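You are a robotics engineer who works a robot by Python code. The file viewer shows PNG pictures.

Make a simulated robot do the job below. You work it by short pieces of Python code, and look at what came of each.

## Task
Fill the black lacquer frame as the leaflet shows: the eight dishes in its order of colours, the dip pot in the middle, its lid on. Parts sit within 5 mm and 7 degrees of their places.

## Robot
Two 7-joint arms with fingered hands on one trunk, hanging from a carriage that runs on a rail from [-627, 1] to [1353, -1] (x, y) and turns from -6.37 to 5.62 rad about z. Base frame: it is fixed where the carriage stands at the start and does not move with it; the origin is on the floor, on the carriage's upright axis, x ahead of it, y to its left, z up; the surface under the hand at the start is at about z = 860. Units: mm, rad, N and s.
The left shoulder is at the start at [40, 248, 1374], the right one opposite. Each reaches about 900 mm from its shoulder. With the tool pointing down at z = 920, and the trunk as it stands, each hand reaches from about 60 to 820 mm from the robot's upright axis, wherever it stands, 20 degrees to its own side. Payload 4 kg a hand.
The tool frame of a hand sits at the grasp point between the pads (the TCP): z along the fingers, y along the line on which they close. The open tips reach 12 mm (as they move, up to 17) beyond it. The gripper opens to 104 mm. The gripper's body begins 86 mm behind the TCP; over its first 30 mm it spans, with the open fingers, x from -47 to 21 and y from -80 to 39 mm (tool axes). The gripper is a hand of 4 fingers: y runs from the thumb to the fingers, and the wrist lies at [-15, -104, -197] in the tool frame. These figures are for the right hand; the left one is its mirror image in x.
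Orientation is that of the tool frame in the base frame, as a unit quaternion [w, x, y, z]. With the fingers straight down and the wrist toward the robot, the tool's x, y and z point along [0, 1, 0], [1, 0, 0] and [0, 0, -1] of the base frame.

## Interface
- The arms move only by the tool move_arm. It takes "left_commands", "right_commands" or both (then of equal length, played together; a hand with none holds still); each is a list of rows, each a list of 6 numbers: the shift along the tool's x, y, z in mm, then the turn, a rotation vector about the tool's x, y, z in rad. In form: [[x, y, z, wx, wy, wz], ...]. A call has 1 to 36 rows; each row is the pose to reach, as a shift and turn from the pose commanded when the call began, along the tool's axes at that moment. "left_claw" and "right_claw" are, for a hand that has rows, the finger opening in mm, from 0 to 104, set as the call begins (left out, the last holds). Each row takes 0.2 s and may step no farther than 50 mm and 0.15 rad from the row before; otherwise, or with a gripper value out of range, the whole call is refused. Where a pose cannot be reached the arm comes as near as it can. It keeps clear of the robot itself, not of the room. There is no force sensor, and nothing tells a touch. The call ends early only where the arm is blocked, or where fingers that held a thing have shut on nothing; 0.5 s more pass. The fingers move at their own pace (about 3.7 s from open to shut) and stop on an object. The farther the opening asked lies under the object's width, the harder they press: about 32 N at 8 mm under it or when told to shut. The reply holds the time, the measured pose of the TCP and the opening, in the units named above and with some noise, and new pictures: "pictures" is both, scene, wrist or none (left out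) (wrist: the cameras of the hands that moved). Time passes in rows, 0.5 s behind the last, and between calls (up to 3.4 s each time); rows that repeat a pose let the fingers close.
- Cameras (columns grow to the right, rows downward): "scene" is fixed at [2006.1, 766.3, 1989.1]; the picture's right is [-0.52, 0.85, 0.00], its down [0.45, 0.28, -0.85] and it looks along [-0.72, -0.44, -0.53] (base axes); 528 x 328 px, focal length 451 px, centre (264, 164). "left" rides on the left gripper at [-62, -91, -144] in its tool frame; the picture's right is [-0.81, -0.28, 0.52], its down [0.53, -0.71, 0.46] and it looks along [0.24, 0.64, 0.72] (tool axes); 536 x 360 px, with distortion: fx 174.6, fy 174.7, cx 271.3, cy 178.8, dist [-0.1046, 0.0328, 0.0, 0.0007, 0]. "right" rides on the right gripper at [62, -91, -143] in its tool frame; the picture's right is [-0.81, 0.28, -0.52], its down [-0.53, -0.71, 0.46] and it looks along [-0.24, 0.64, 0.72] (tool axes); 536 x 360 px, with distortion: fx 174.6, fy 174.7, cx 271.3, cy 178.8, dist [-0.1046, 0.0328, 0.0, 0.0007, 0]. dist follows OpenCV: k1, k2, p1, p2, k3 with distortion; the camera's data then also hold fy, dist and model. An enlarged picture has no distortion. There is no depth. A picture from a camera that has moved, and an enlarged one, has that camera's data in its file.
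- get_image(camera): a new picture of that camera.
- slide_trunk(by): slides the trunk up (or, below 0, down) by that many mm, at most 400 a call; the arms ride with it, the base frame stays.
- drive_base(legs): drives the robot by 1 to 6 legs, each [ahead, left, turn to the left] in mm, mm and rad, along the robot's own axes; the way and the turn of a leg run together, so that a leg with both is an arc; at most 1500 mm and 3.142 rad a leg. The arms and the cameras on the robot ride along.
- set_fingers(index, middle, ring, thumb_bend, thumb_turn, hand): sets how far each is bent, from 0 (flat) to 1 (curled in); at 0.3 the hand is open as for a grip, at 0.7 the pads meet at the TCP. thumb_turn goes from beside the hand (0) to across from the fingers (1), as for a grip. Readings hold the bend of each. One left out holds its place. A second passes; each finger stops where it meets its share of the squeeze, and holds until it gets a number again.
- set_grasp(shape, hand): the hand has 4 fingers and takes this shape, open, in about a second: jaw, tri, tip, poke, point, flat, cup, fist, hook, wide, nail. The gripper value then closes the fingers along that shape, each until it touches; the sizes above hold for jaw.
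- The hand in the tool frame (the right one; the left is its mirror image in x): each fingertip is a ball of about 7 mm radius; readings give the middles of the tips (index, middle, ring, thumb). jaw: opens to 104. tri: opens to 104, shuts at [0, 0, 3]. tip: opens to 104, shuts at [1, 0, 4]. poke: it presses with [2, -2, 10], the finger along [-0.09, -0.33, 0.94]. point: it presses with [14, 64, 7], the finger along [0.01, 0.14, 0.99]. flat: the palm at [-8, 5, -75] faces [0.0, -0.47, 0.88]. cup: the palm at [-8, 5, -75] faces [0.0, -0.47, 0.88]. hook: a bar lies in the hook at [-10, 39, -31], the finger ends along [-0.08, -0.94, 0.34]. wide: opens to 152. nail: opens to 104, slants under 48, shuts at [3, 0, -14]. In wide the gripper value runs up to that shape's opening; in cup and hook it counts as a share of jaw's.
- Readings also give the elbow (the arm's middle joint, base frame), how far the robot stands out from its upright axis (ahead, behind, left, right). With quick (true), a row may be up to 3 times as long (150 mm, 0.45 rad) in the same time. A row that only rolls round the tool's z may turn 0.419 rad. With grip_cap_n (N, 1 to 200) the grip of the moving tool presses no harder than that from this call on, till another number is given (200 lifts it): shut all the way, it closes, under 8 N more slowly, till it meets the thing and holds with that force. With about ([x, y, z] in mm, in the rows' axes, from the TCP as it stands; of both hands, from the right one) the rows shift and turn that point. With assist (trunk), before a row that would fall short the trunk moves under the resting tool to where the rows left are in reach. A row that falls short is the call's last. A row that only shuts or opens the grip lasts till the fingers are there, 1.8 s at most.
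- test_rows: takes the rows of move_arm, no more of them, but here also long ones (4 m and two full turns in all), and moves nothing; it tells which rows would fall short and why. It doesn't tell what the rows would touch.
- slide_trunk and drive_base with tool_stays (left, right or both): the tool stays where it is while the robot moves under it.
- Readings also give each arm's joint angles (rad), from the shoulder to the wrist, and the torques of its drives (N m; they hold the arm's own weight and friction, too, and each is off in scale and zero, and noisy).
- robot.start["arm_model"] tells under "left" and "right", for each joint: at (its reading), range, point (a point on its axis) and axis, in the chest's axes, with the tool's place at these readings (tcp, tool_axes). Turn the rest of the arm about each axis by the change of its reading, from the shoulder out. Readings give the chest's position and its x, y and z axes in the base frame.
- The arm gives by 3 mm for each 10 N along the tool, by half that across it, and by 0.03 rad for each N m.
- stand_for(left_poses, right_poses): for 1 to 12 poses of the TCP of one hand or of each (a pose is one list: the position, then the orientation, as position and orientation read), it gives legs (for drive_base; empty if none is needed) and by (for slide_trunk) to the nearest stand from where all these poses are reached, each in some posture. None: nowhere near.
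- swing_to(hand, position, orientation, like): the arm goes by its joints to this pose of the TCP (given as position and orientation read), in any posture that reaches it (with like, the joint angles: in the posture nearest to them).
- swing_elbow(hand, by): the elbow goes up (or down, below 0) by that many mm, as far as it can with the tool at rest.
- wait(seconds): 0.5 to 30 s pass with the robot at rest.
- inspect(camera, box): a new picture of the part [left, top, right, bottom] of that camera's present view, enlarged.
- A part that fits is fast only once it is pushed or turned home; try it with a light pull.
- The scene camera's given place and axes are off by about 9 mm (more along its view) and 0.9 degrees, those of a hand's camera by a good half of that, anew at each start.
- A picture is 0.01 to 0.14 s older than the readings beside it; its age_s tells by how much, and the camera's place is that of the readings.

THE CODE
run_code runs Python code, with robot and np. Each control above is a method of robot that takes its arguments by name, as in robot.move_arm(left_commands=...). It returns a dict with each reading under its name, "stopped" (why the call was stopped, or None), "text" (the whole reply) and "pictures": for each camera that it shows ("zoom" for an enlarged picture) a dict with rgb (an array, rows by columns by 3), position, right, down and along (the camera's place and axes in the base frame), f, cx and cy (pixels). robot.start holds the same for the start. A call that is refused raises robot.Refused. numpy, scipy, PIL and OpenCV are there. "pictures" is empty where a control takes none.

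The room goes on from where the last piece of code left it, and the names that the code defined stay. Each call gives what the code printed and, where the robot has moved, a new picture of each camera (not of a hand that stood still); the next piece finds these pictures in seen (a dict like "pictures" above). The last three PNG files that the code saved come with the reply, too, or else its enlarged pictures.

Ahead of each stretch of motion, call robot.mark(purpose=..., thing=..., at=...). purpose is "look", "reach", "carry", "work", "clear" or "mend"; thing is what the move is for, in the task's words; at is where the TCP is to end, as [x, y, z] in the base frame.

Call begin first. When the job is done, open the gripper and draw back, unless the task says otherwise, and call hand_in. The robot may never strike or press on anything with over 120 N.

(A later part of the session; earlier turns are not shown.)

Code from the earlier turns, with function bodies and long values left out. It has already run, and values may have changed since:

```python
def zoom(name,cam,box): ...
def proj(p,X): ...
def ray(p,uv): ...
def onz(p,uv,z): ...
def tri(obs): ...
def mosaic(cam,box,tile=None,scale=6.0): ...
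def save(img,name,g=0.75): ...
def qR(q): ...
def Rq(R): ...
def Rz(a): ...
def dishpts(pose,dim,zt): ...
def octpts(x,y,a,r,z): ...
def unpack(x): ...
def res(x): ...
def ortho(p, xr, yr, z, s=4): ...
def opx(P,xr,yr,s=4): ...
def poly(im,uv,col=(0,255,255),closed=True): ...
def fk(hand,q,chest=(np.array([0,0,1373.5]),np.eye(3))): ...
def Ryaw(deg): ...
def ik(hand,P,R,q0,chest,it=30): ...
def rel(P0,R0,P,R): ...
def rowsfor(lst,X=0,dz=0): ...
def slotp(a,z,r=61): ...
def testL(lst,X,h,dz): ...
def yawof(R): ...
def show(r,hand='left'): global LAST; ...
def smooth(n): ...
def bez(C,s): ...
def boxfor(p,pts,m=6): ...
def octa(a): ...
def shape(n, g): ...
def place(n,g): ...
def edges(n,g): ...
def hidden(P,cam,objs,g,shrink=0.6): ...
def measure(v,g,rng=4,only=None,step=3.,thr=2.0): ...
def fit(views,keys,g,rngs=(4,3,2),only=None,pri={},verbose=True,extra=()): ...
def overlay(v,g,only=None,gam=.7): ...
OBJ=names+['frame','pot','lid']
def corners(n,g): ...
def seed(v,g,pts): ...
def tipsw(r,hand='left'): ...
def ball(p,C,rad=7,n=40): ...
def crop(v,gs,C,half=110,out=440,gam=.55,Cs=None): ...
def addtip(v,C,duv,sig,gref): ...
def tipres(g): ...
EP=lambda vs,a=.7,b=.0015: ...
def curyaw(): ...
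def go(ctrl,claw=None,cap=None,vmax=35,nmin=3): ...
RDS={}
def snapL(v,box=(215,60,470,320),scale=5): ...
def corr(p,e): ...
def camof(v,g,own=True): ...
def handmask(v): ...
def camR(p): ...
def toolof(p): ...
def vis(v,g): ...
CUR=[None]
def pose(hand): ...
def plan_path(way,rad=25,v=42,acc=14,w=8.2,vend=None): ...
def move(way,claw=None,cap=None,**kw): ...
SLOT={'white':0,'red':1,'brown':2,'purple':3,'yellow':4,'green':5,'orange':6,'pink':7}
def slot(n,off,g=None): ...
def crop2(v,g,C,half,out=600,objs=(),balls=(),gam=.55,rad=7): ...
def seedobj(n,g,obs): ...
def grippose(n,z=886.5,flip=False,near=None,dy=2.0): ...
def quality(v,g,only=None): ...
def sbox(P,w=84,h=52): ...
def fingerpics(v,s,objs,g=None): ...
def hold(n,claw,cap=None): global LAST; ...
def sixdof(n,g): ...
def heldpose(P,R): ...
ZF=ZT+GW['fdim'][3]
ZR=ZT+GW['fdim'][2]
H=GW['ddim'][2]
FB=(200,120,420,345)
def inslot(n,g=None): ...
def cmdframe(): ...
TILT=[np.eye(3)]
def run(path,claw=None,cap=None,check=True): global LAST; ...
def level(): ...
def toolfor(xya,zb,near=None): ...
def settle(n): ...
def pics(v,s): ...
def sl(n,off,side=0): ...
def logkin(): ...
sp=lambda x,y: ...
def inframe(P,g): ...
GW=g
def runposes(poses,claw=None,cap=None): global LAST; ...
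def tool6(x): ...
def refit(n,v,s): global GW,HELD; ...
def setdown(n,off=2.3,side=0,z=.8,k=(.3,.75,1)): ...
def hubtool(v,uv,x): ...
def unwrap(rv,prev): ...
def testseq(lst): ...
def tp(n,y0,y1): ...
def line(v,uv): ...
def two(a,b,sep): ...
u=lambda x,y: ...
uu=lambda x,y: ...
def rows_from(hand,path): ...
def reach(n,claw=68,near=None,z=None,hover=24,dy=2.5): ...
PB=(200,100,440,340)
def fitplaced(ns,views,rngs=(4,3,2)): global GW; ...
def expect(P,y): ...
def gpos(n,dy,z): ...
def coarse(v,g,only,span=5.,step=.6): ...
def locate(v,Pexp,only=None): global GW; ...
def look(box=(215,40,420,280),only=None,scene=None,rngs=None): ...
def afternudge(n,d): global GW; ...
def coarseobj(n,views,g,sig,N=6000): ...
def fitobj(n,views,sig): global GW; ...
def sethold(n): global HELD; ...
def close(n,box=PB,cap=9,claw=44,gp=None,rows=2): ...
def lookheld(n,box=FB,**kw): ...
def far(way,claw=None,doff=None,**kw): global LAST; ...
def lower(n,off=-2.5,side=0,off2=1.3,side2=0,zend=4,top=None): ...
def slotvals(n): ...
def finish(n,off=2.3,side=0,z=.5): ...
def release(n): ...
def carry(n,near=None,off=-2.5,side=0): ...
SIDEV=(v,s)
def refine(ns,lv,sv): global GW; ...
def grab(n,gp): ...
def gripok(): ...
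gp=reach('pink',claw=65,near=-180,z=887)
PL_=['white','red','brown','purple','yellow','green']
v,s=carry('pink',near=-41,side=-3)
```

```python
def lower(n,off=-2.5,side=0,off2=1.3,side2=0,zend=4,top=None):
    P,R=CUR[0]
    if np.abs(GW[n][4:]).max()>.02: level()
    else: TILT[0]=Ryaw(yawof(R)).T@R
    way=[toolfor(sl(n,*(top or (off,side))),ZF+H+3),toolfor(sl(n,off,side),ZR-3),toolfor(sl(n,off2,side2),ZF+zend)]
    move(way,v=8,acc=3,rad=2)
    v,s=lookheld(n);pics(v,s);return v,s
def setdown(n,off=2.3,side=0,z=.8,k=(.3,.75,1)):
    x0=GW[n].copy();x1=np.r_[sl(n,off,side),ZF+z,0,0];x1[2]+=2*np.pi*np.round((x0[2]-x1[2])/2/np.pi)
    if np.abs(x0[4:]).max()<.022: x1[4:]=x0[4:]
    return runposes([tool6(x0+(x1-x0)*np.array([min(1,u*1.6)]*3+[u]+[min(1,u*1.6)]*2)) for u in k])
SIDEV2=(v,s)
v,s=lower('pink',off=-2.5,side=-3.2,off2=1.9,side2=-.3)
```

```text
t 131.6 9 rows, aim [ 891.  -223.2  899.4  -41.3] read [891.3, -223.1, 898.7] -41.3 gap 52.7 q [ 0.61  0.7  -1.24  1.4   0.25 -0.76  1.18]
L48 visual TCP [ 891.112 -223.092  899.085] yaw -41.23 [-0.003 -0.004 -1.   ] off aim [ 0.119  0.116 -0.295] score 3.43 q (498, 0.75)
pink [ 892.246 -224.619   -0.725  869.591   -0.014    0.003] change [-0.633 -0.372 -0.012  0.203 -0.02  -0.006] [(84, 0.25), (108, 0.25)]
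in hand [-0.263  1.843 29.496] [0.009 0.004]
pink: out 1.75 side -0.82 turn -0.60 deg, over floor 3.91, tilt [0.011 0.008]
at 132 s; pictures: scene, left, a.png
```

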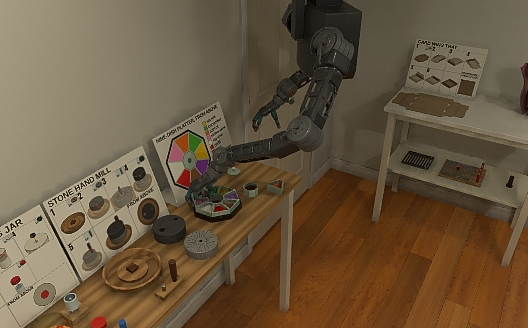

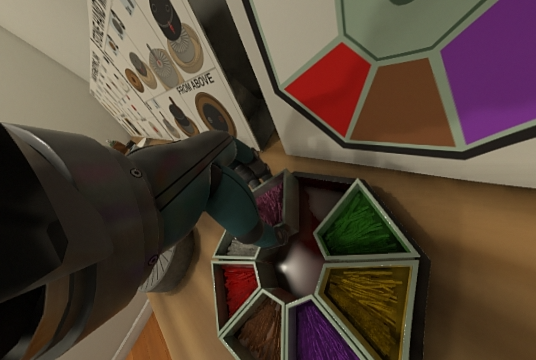

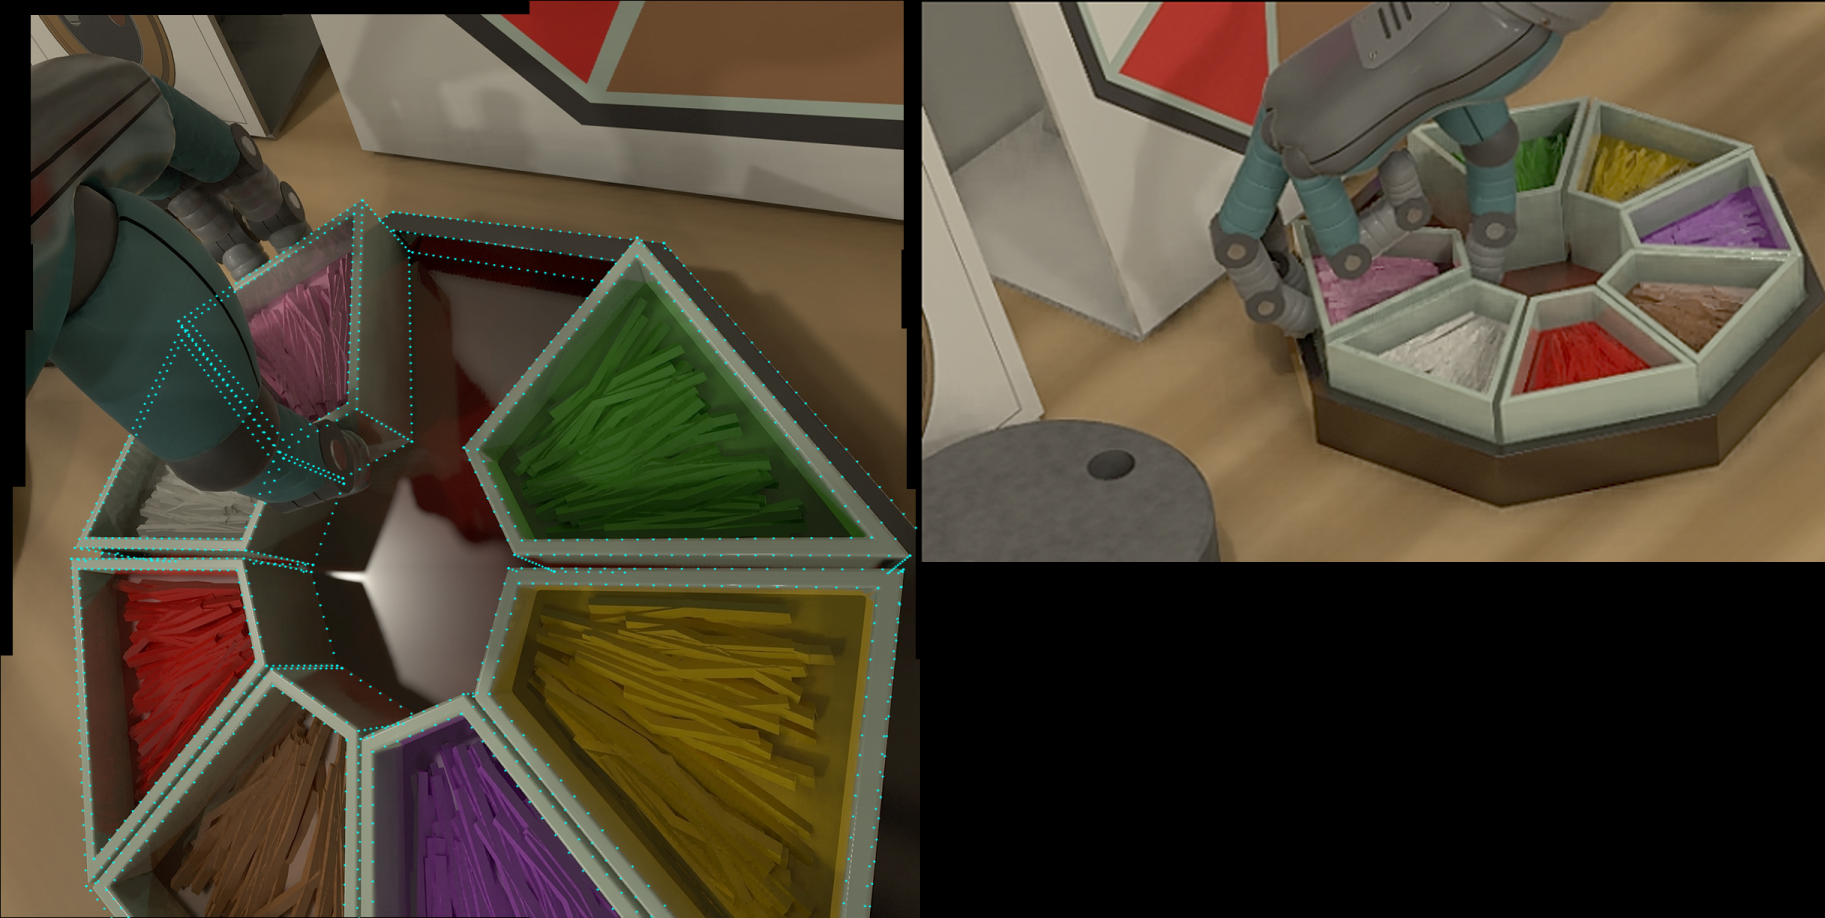

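```python
finish('pink',2.9,.2,z=.3)
gp=reach('orange',claw=68,near=0,z=887)
v,s=look((215,40,455,280),scene=[185,175,269,227]);logkin()
PL_=['white','red','brown','purple','yellow','green','pink']
fitplaced(PL_,[v,s]);pics(v,s)
```

```text
t 132.4 None aim [ 892.631 -223.084  895.473] read [892.0, -222.8, 896.6] gap 52.7
L49 visual TCP [ 892.674 -223.297  896.22 ] yaw -40.72 [-0.004 -0.003 -1.   ] off aim [ 0.043 -0.213  0.747] score 3.70 q (494, 0.75)
pink [ 893.591 -224.6     -0.71   866.684   -0.01     0.003] change [-0.196  0.186  0.006 -0.039  0.004 -0.001] [(89, 0.5), (88, 0.26)]
in hand [-0.249  1.573 29.536] [0.005 0.002]
pink: out 2.76 side 0.08 turn 0.26 deg, over floor 1.01, tilt [0.009 0.006]
t 133.7 None gap 69.1 [[-9.3, 41.3, 3.7], [7.5, 40.5, 4.3], [25.3, -7.5, -56.0], [0.3, -41.8, 2.4]] [0.44, 0.44, 0.95, 0.43, 0.99]
t 137.9 19 rows, aim [612.6 -32.7 911.   -1. ] read [610.9, -32.5, 910.0] -1.3 gap 69.1 q [ 0.05  0.74 -1.35  2.07 -0.34 -1.7   2.15] [684.0, 275.3, 1215.1] [[-9.3, 41.3, 3.7], [7.5, 40.5, 4.3], [24.8, -6.5, -55.0], [0.3, -41.8, 2.4]]
L50 visual TCP [611.078 -32.927 910.582] yaw -1.36 [-0.002 -0.005 -1.   ] off aim [-1.489 -0.196 -0.418] score 3.47 q (1331, 0.35)
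vis-cmd [-1.196 -1.003 -0.267] yaw -1.00777786970722
white: out 2.37 side -0.85 turn -0.34 deg, over floor -0.02, tilt [ 0. -0.]
red: out 2.45 side -0.31 turn 0.52 deg, over floor -0.01, tilt [0. 0.]
brown: out 1.01 side -0.35 turn 0.32 deg, over floor -0.00, tilt [-0.  0.]
purple: out 1.64 side -0.80 turn 0.56 deg, over floor 0.03, tilt [ 0. -0.]
yellow: out 2.04 side -1.03 turn 0.60 deg, over floor 0.06, tilt [ 0.001 -0.   ]
green: out 2.77 side -0.30 turn -0.14 deg, over floor 0.04, tilt [0.001 0.   ]
pink: out 2.73 side 0.22 turn -0.07 deg, over floor -0.01, tilt [0.001 0.   ]
[(684, 0.18), (729, 0.18)] frame [(324, 0.5), (351, 0.25)]
at 138 s; pictures: scene, left, a.png
```

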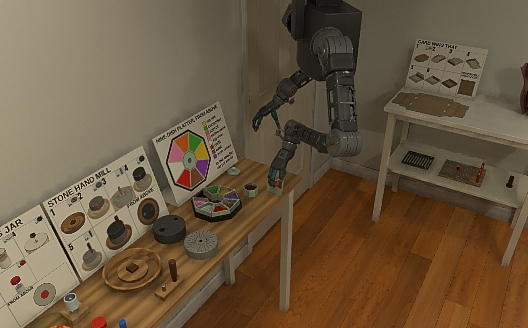

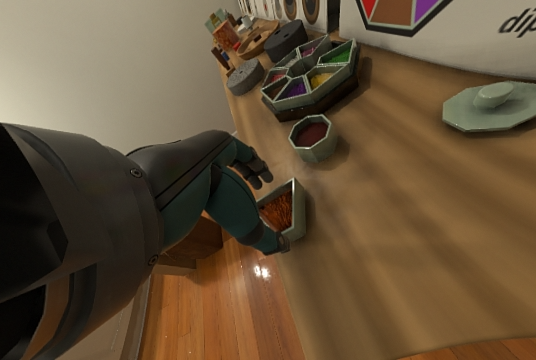

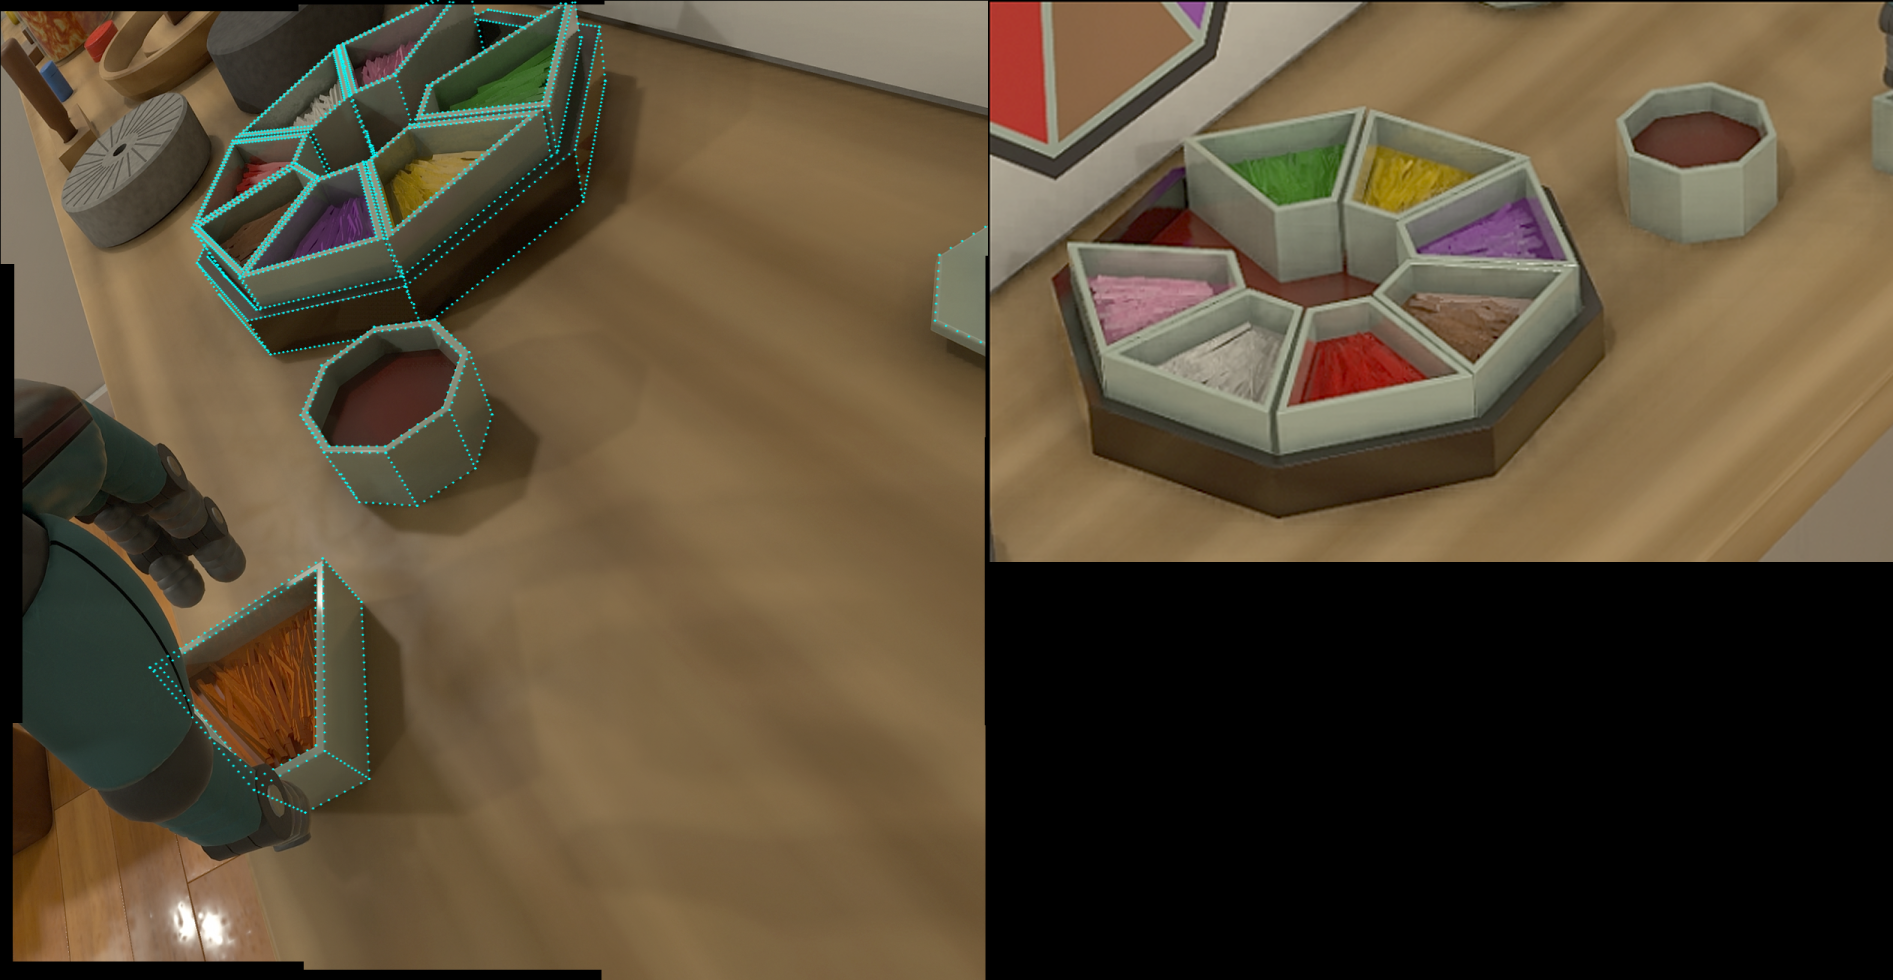

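```python
v,s=grab('orange',gp)
v,s=carry('orange',near=-86,off=6,side=0)
```

```text
t 139.3 6 rows, aim [612.6 -32.7 887.   -1. ] read [614.6, -32.9, 888.1] -0.8 gap 69.1 q [ 0.04  0.71 -1.34  1.98 -0.34 -1.66  2.16]
t 140.8 None gap 52.6 [[-8.1, 32.8, 4.0], [8.8, 33.4, 3.2], [24.9, -5.9, -62.9], [-0.1, -36.0, 2.7]] [0.5, 0.5, 1.0, 0.49, 1.0]
L51 visual TCP [613.218 -32.557 886.943] yaw -0.93 [ 0.002  0.007 -1.   ] off aim [ 0.652  0.174 -0.057] score 3.40 q (259, 0.25)
orange [614.168 -32.219  -0.017 857.945   0.002  -0.001] change [-0.898  0.557  0.001  0.229  0.002 -0.001] [(95, 0.5), (136, 0.25)]
in hand [ 0.141  0.881 29.002] [0.005 0.001]
[[-8.1, 32.8, 4.0], [8.8, 33.4, 3.2], [24.9, -5.9, -62.9], [-0.1, -36.0, 2.7]]
t 145.7 22 rows, aim [ 852.  -247.8  936.3  -85.9] read [849.4, -249.7, 937.0] -85.9 gap 51.9 q [ 1.05  0.77 -1.79  1.41  1.09 -0.32  0.2 ] [831.5, 138.3, 1344.6] [[-8.9, 32.0, 4.0], [8.8, 33.4, 3.2], [25.1, -3.4, -65.8], [1.4, -35.0, 3.8]]
L52 visual TCP [ 850.308 -248.569  936.14 ] yaw -85.84 [ 0.003 -0.003 -1.   ] off aim [-1.646 -0.725 -0.191] score 3.69 q (646, 0.5)
orange [ 850.695 -249.273   -1.513  906.542    0.005    0.008] change [ 0.103  0.249 -0.014 -0.599  0.008  0.01 ] [(81, 0.5), (121, 0.25)]
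in hand [ 0.26   0.639 29.601] [-0.003  0.011]
orange: out 6.45 side -1.50 turn -0.74 deg, over floor 40.86, tilt [-0.005 -0.009]
vis-cmd [0.62  0.429 0.096] yaw -85.87357140687264
at 146 s; pictures: scene, left, a.png
```

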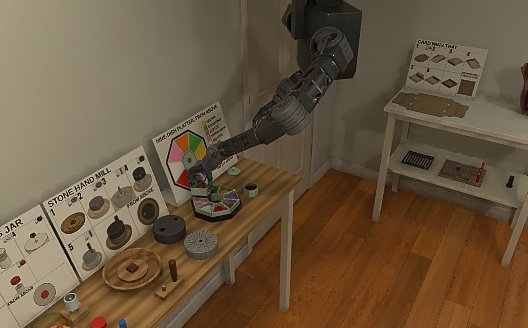

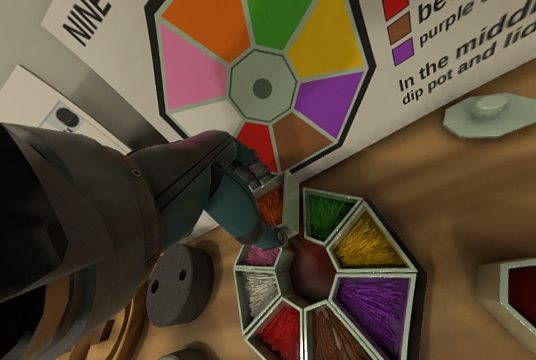

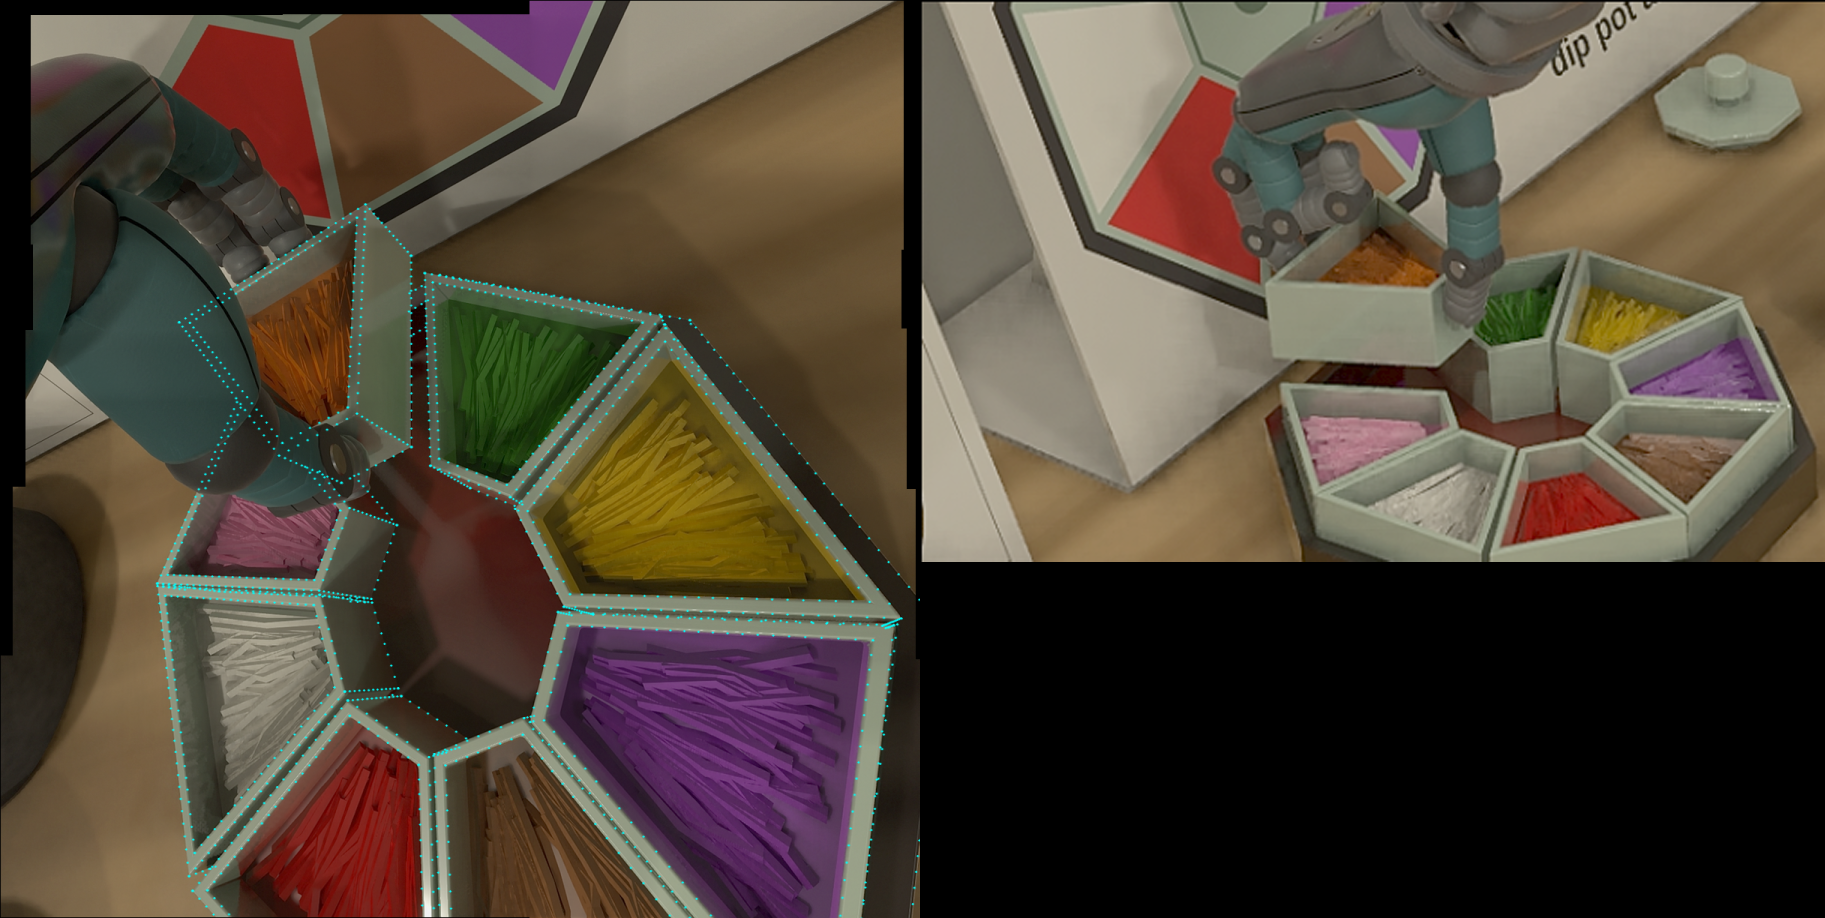

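```python
n='orange';P,R=CUR[0];TILT[0]=Ryaw(yawof(R)).T@R
GW[n][2]+=.005;sethold(n)
move([toolfor(sl(n,6.3,0),ZF+H+3),toolfor(sl(n,5.8,0),ZF+29),toolfor(sl(n,1.6,0),ZF+20)],v=6,acc=3,rad=2)
v,s=lookheld(n);pics(v,s)
```

```text
in hand [ 0.26   0.639 29.601] [-0.003  0.011]
t 147.2 7 rows, aim [ 851.5 -243.6  915.3  -85.4] read [851.0, -244.0, 915.6] -85.2 gap 52.4 q [ 1.02  0.75 -1.79  1.36  1.08 -0.29  0.2 ]
L53 visual TCP [ 852.123 -243.18   916.043] yaw -85.30 [ 0.002 -0.001 -1.   ] off aim [0.671 0.443 0.766] score 3.51 q (608, 0.5)
orange [ 852.046 -243.397   -1.485  886.919    0.003    0.008] change [-0.461  0.427  0.013  0.476 -0.002 -0.002] [(60, 0.75), (102, 0.27)]
in hand [-0.163  0.176 29.123] [-0.     0.009]
orange: out 0.69 side 0.27 turn 0.85 deg, over floor 21.24, tilt [-0.002 -0.008]
at 147 s; pictures: scene, left, a.png
```

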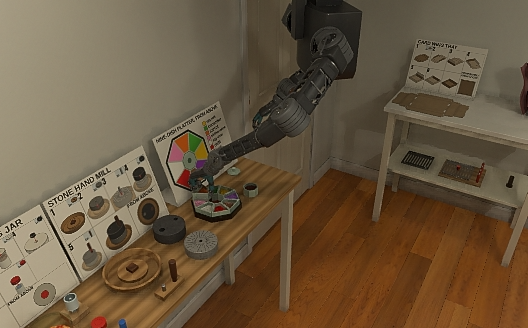

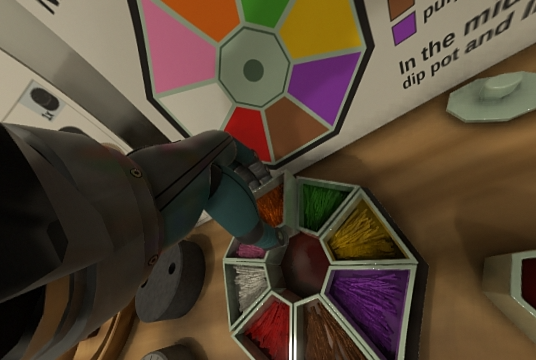

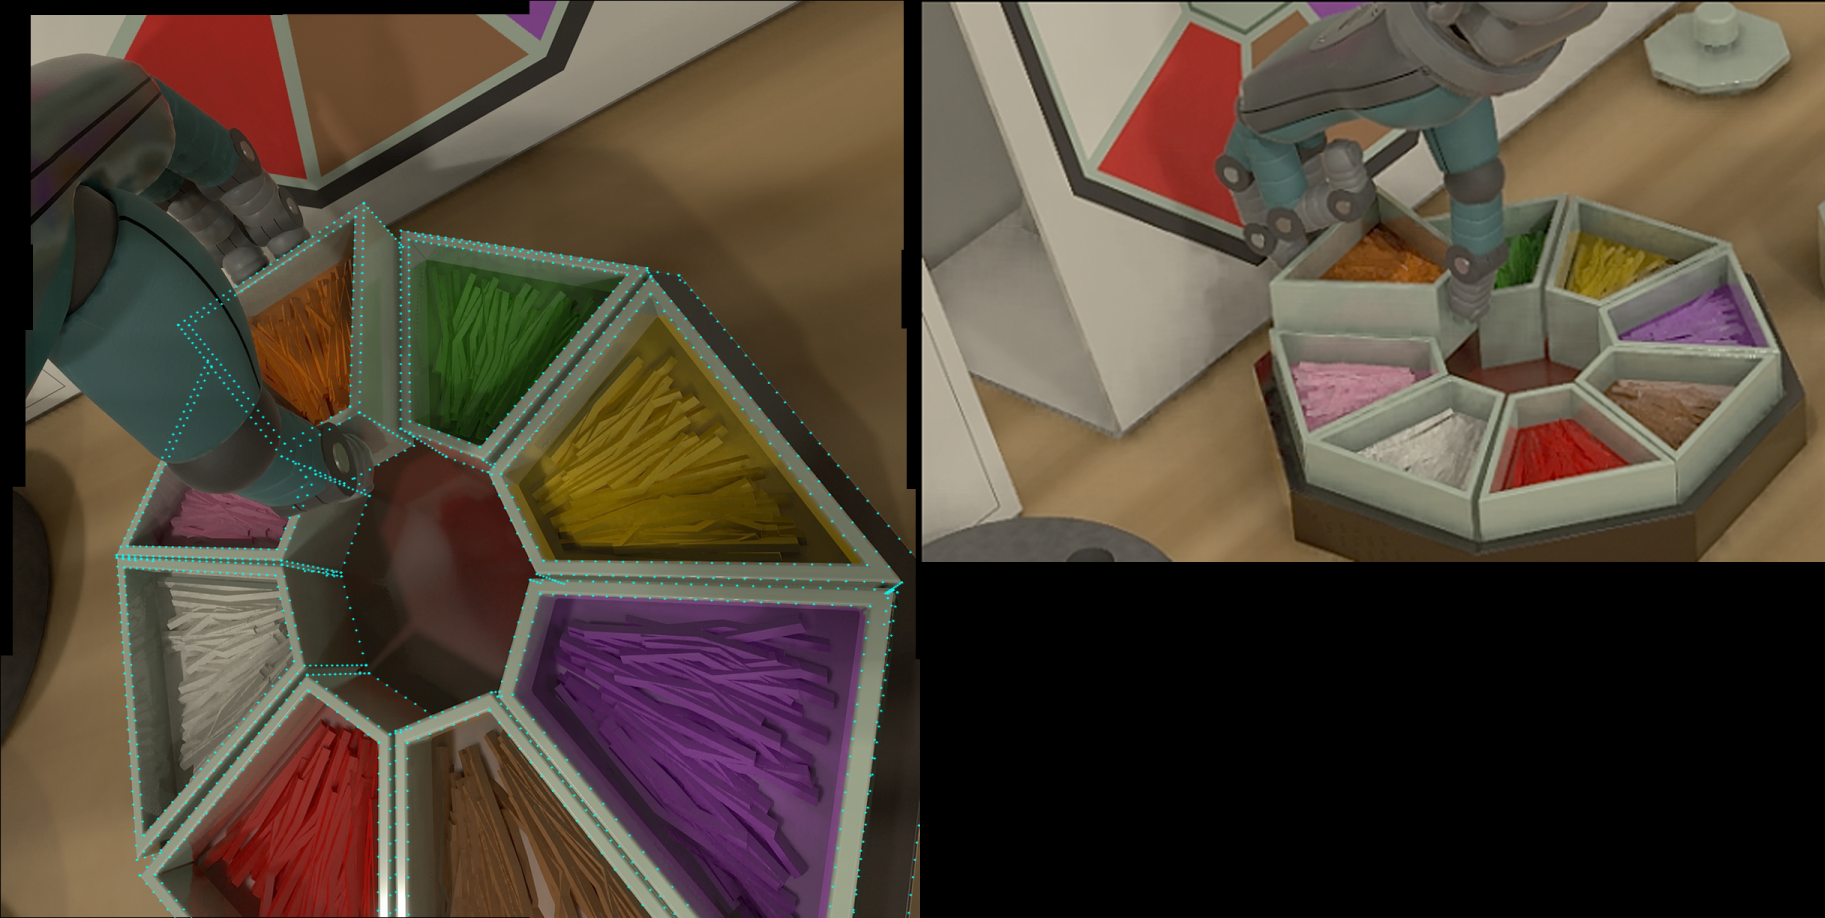

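```python
P,R=CUR[0];TILT[0]=Ryaw(yawof(R)).T@R
GW[n][2]-=.005;sethold(n)
move([toolfor(sl(n,.6,0.1),ZF+12),toolfor(sl(n,2.0,0),ZF+4)],v=5,acc=3,rad=2)
v,s=lookheld(n);pics(v,s)
```

```text
in hand [-0.163  0.176 29.123] [-0.     0.009]
t 148.7 6 rows, aim [ 852.  -244.5  898.8  -85.9] read [850.4, -245.4, 899.0] -85.8 gap 51.9 q [ 1.01  0.71 -1.82  1.29  1.15 -0.24  0.14]
L54 visual TCP [ 851.64  -245.02   898.382] yaw -85.75 [ 0.002 -0.002 -1.   ] off aim [-0.312 -0.514 -0.42 ] score 3.67 q (579, 0.5)
orange [ 851.211 -245.18    -1.502  869.132   -0.014    0.011] change [-0.333  0.088 -0.005 -0.127 -0.016  0.004] [(57, 0.5), (75, 0.27)]
in hand [-0.489  0.064 29.249] [0.016 0.013]
orange: out 2.41 side -0.69 turn -0.16 deg, over floor 3.45, tilt [ 0.015 -0.01 ]
at 149 s; pictures: scene, left, a.png
```

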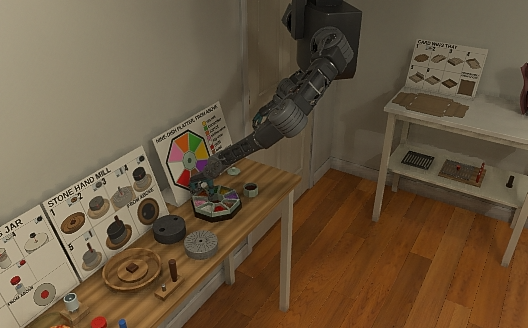

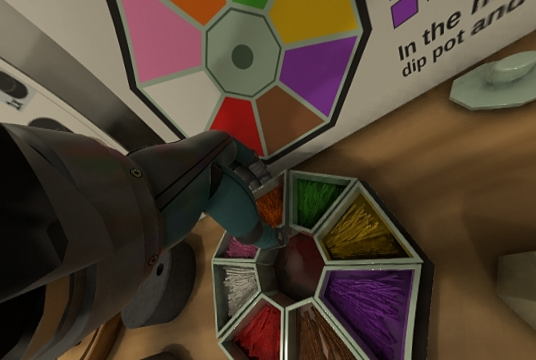

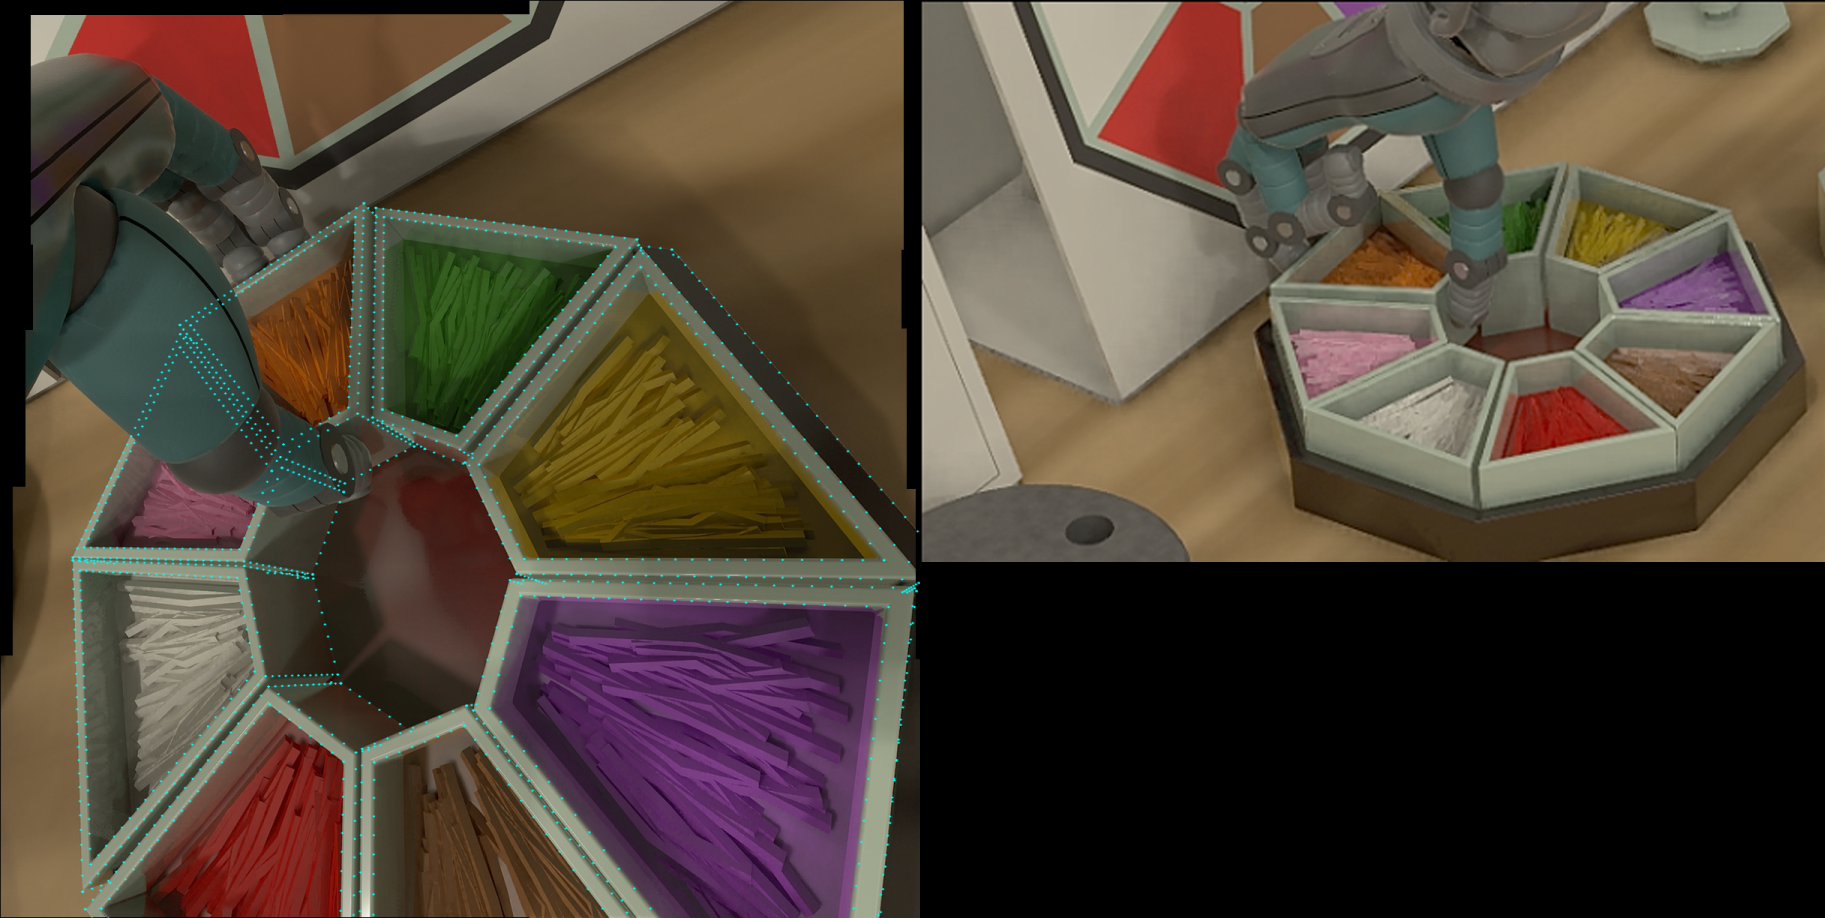

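```python
finish('orange',3.0,-.4,z=.3)
v,s=look(FB,scene=[178,177,262,229],only=[o for o in OBJ if o!='orange'])
fitobj('orange',[v,s],[.8,.8,.015,.1,.002,.002])
refine(list(SLOT),[v],[s]);CUR[0]=vis(v,GW)
def potgaps(x):
    o=octa(GW['pdim'][0])@Rz(x[2])[:2,:2].T+x[:2];out=[]
    for n in SLOT:
        u=np.array([np.cos(GW[n][2]),np.sin(GW[n][2])]);out.append((GW[n][:2]@u-GW['ddim'][1]/2)-(o@u).max())
    return np.array(out)
from scipy.optimize import minimize
so=minimize(lambda x:np.log(np.exp(-3*potgaps(x)).sum()),GW['frame'],method='Nelder-Mead',options=dict(initial_simplex=GW['frame']+np.vstack([np.zeros(3),np.diag([1,1,.02])])))
POT=so.x;print(POT,POT-GW['frame'],potgaps(POT));pics(v,s)
# side views of the tips
ims=[]
for (vv,ss),n_ in ((SIDEV,'purple'),(SIDEV2,'pink')):
    P,R=vis(vv,GW);T=P+np.array(RDS[vv]['left_fingertips'])@R.T
    im,M=crop2(ss,GW,P,100,out=900,balls=T[[0,1,3]])
    for z in (0,5,10,15):
        for y0,y1,x in ((-45,-25,0),(28,50,-9 if n_=='purple' else 9)):
            poly(im,proj(camof(ss,GW),P+np.array([[x,y0,z],[x,y1,z]])@R.T)*M[0,0]+M[:,2],(0,255,255),False)
    ims.append(im[200:700])
save(np.vstack(ims),'b.png',1)
```

```text
t 149.5 None aim [ 851.974 -245.587  895.229] read [851.9, -246.9, 897.2] gap 52.3
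L55 visual TCP [ 852.363 -245.36   895.926] yaw -85.75 [ 0.003 -0.002 -1.   ] off aim [0.388 0.228 0.698] score 3.56 q (565, 0.5)
orange [ 852.306 -245.148   -1.498  866.837    0.       0.007] change [ 0.339  0.365  0.005  0.161  0.014 -0.004] [(56, 0.75), (89, 0.25)]
in hand [-0.124 -0.275 29.089] [0.003 0.009]
orange: out 2.46 side 0.40 turn 0.10 deg, over floor 1.16, tilt [ 0.    -0.007]
t 150.7 None gap 69.4 [[-8.4, 40.5, 3.8], [8.7, 41.3, 4.2], [24.5, -7.2, -55.6], [0.0, -41.2, 2.5]] [0.44, 0.44, 0.95, 0.43, 0.99]
L56 visual TCP [ 852.284 -245.187  895.487] yaw -85.78 [ 0.003 -0.002 -1.   ] off aim [-0.079  0.173 -0.44 ] score 3.49 q (575, 0.5)
orange [ 852.525 -244.989   -1.499  865.732   -0.001   -0.   ] change [ 0.219  0.16  -0.001  0.053 -0.001 -0.   ] [(68, 0.5), (83, 0.25)]
white: out 2.35 side -0.88 turn -0.60 deg, over floor -0.02, tilt [-0.001  0.   ]
red: out 2.36 side -0.47 turn 0.55 deg, over floor 0.01, tilt [0.001 0.001]
brown: out 0.85 side -0.42 turn 0.33 deg, over floor -0.01, tilt [0.001 0.   ]
purple: out 1.51 side -0.71 turn 0.47 deg, over floor 0.01, tilt [-0.  0.]
yellow: out 2.06 side -0.80 turn 0.63 deg, over floor 0.04, tilt [-0.    -0.001]
green: out 2.93 side -0.28 turn 0.01 deg, over floor 0.00, tilt [-0.  0.]
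orange: out 2.43 side 0.61 turn 0.02 deg, over floor 0.03, tilt [ 0. -0.]
pink: out 2.96 side 0.11 turn 0.18 deg, over floor 0.00, tilt [ 0. -0.]
[(625, 0.25), (1069, 0.25)]
[ 847.837 -185.61     0.074] [ 0.236 -0.776  0.003] [1.585 2.292 1.186 1.704 1.704 2.039 1.18  1.858]
at 151 s; pictures: scene, left, a.png, b.png
```

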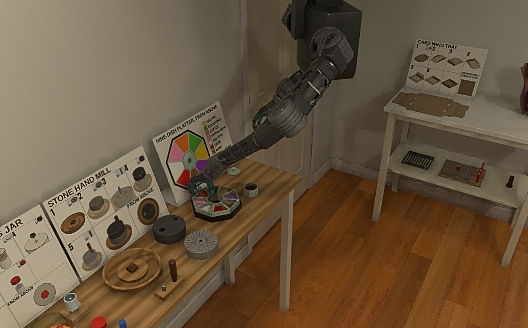

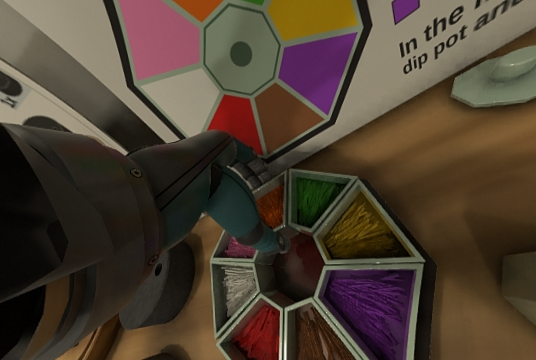

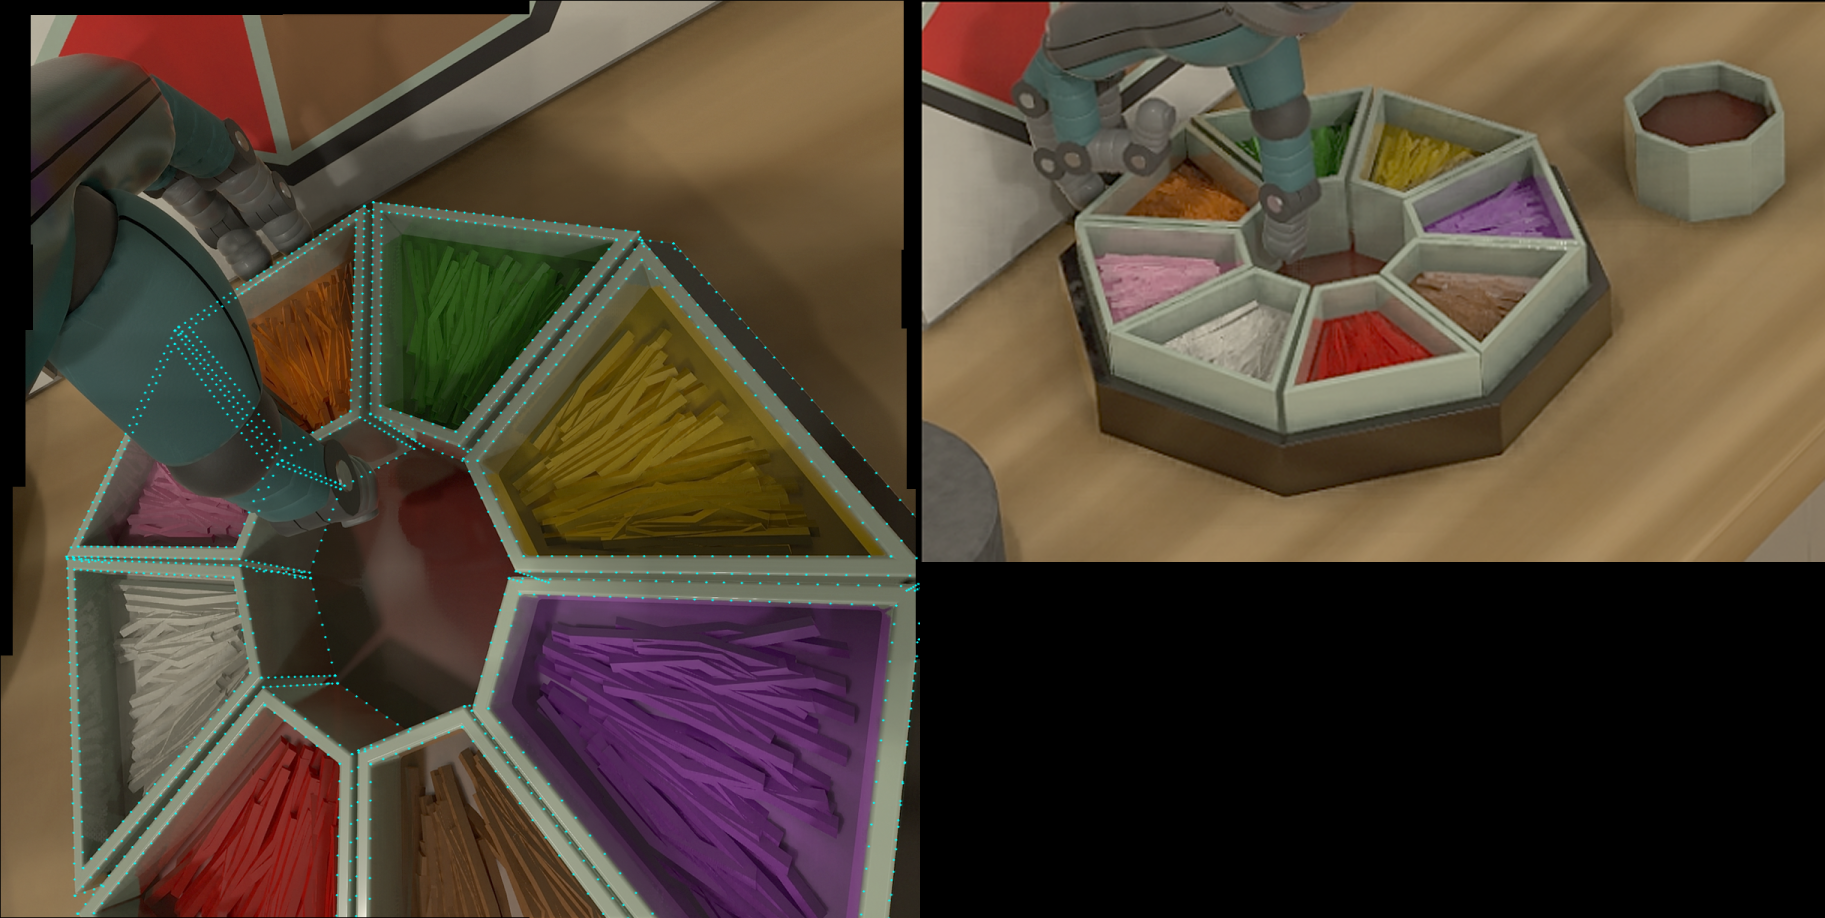

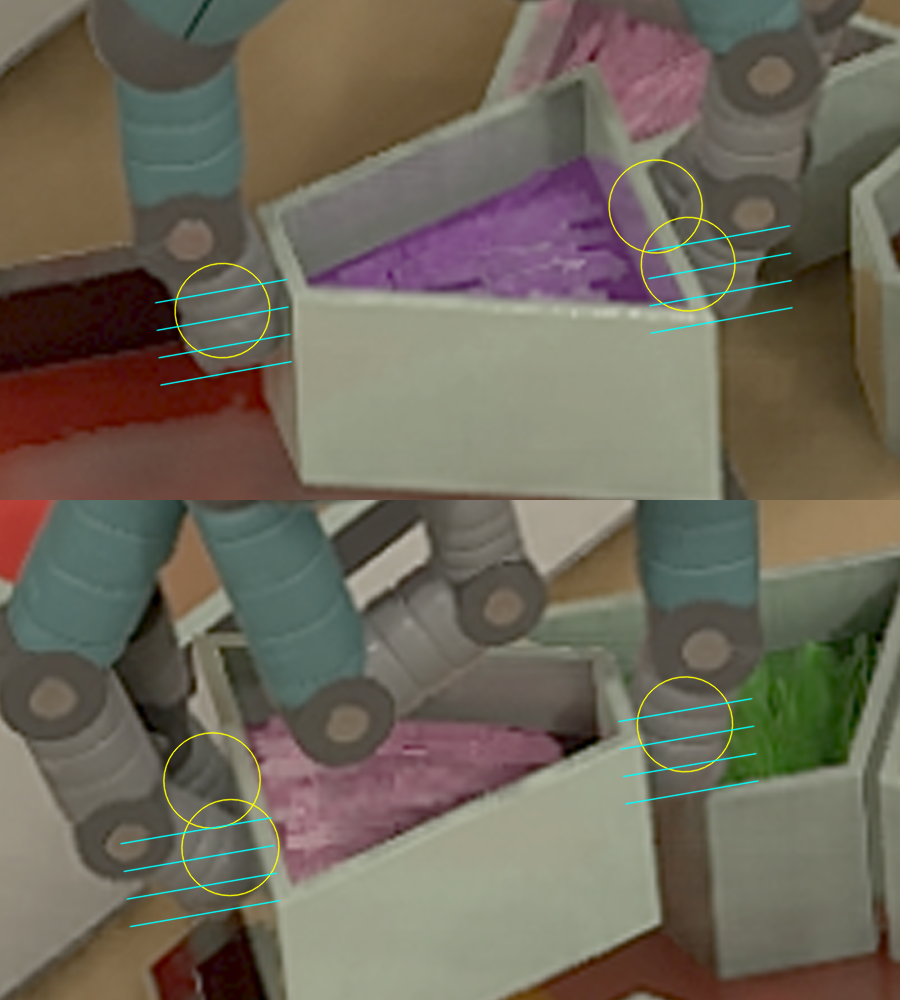

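```python
def radial(n,r_,z,y,side=0):
    a=slot(n,0)[2];f=GW['frame'];return [f[0]+r_*np.cos(a)-side*np.sin(a),f[1]+r_*np.sin(a)+side*np.cos(a),z,y]
y=np.degrees(slot('brown',0)[2])-180;P=CUR[0][0]
robot.mark(purpose='mend',thing='beef dish (ease outward)',at=[float(a) for a in radial('brown',69,902,y)[:3]])
far([[P[0],P[1],926,curyaw()],radial('brown',62,926,y),radial('brown',62,902,y)],rad=[8,8],v=30,acc=7)
v,s=look(FB,scene=[178,177,262,229]);pics(v,s)
print('finger wall at',(CUR[0][1].T@(corners('brown',GW)[2:4].mean(0)-CUR[0][0])))
```

```text
t 153.9 14 rows, aim [ 843.2 -123.   902.   -85.9] read [841.7, -124.6, 900.1] -85.8 gap 69.4 q [ 0.87  1.03 -1.74  1.58  0.9  -0.19  0.23] [818.7, 231.1, 1343.5] [[-8.4, 40.5, 3.8], [8.7, 41.3, 4.2], [24.9, -5.9, -54.9], [0.0, -41.2, 2.5]]
L57 visual TCP [ 843.612 -122.695  900.338] yaw -85.86 [-0.002  0.002 -1.   ] off aim [ 0.422  0.297 -1.662] score 3.27 q (647, 0.5)
finger wall at [ 0.133 32.409  0.933]
at 154 s; pictures: scene, left, a.png
```

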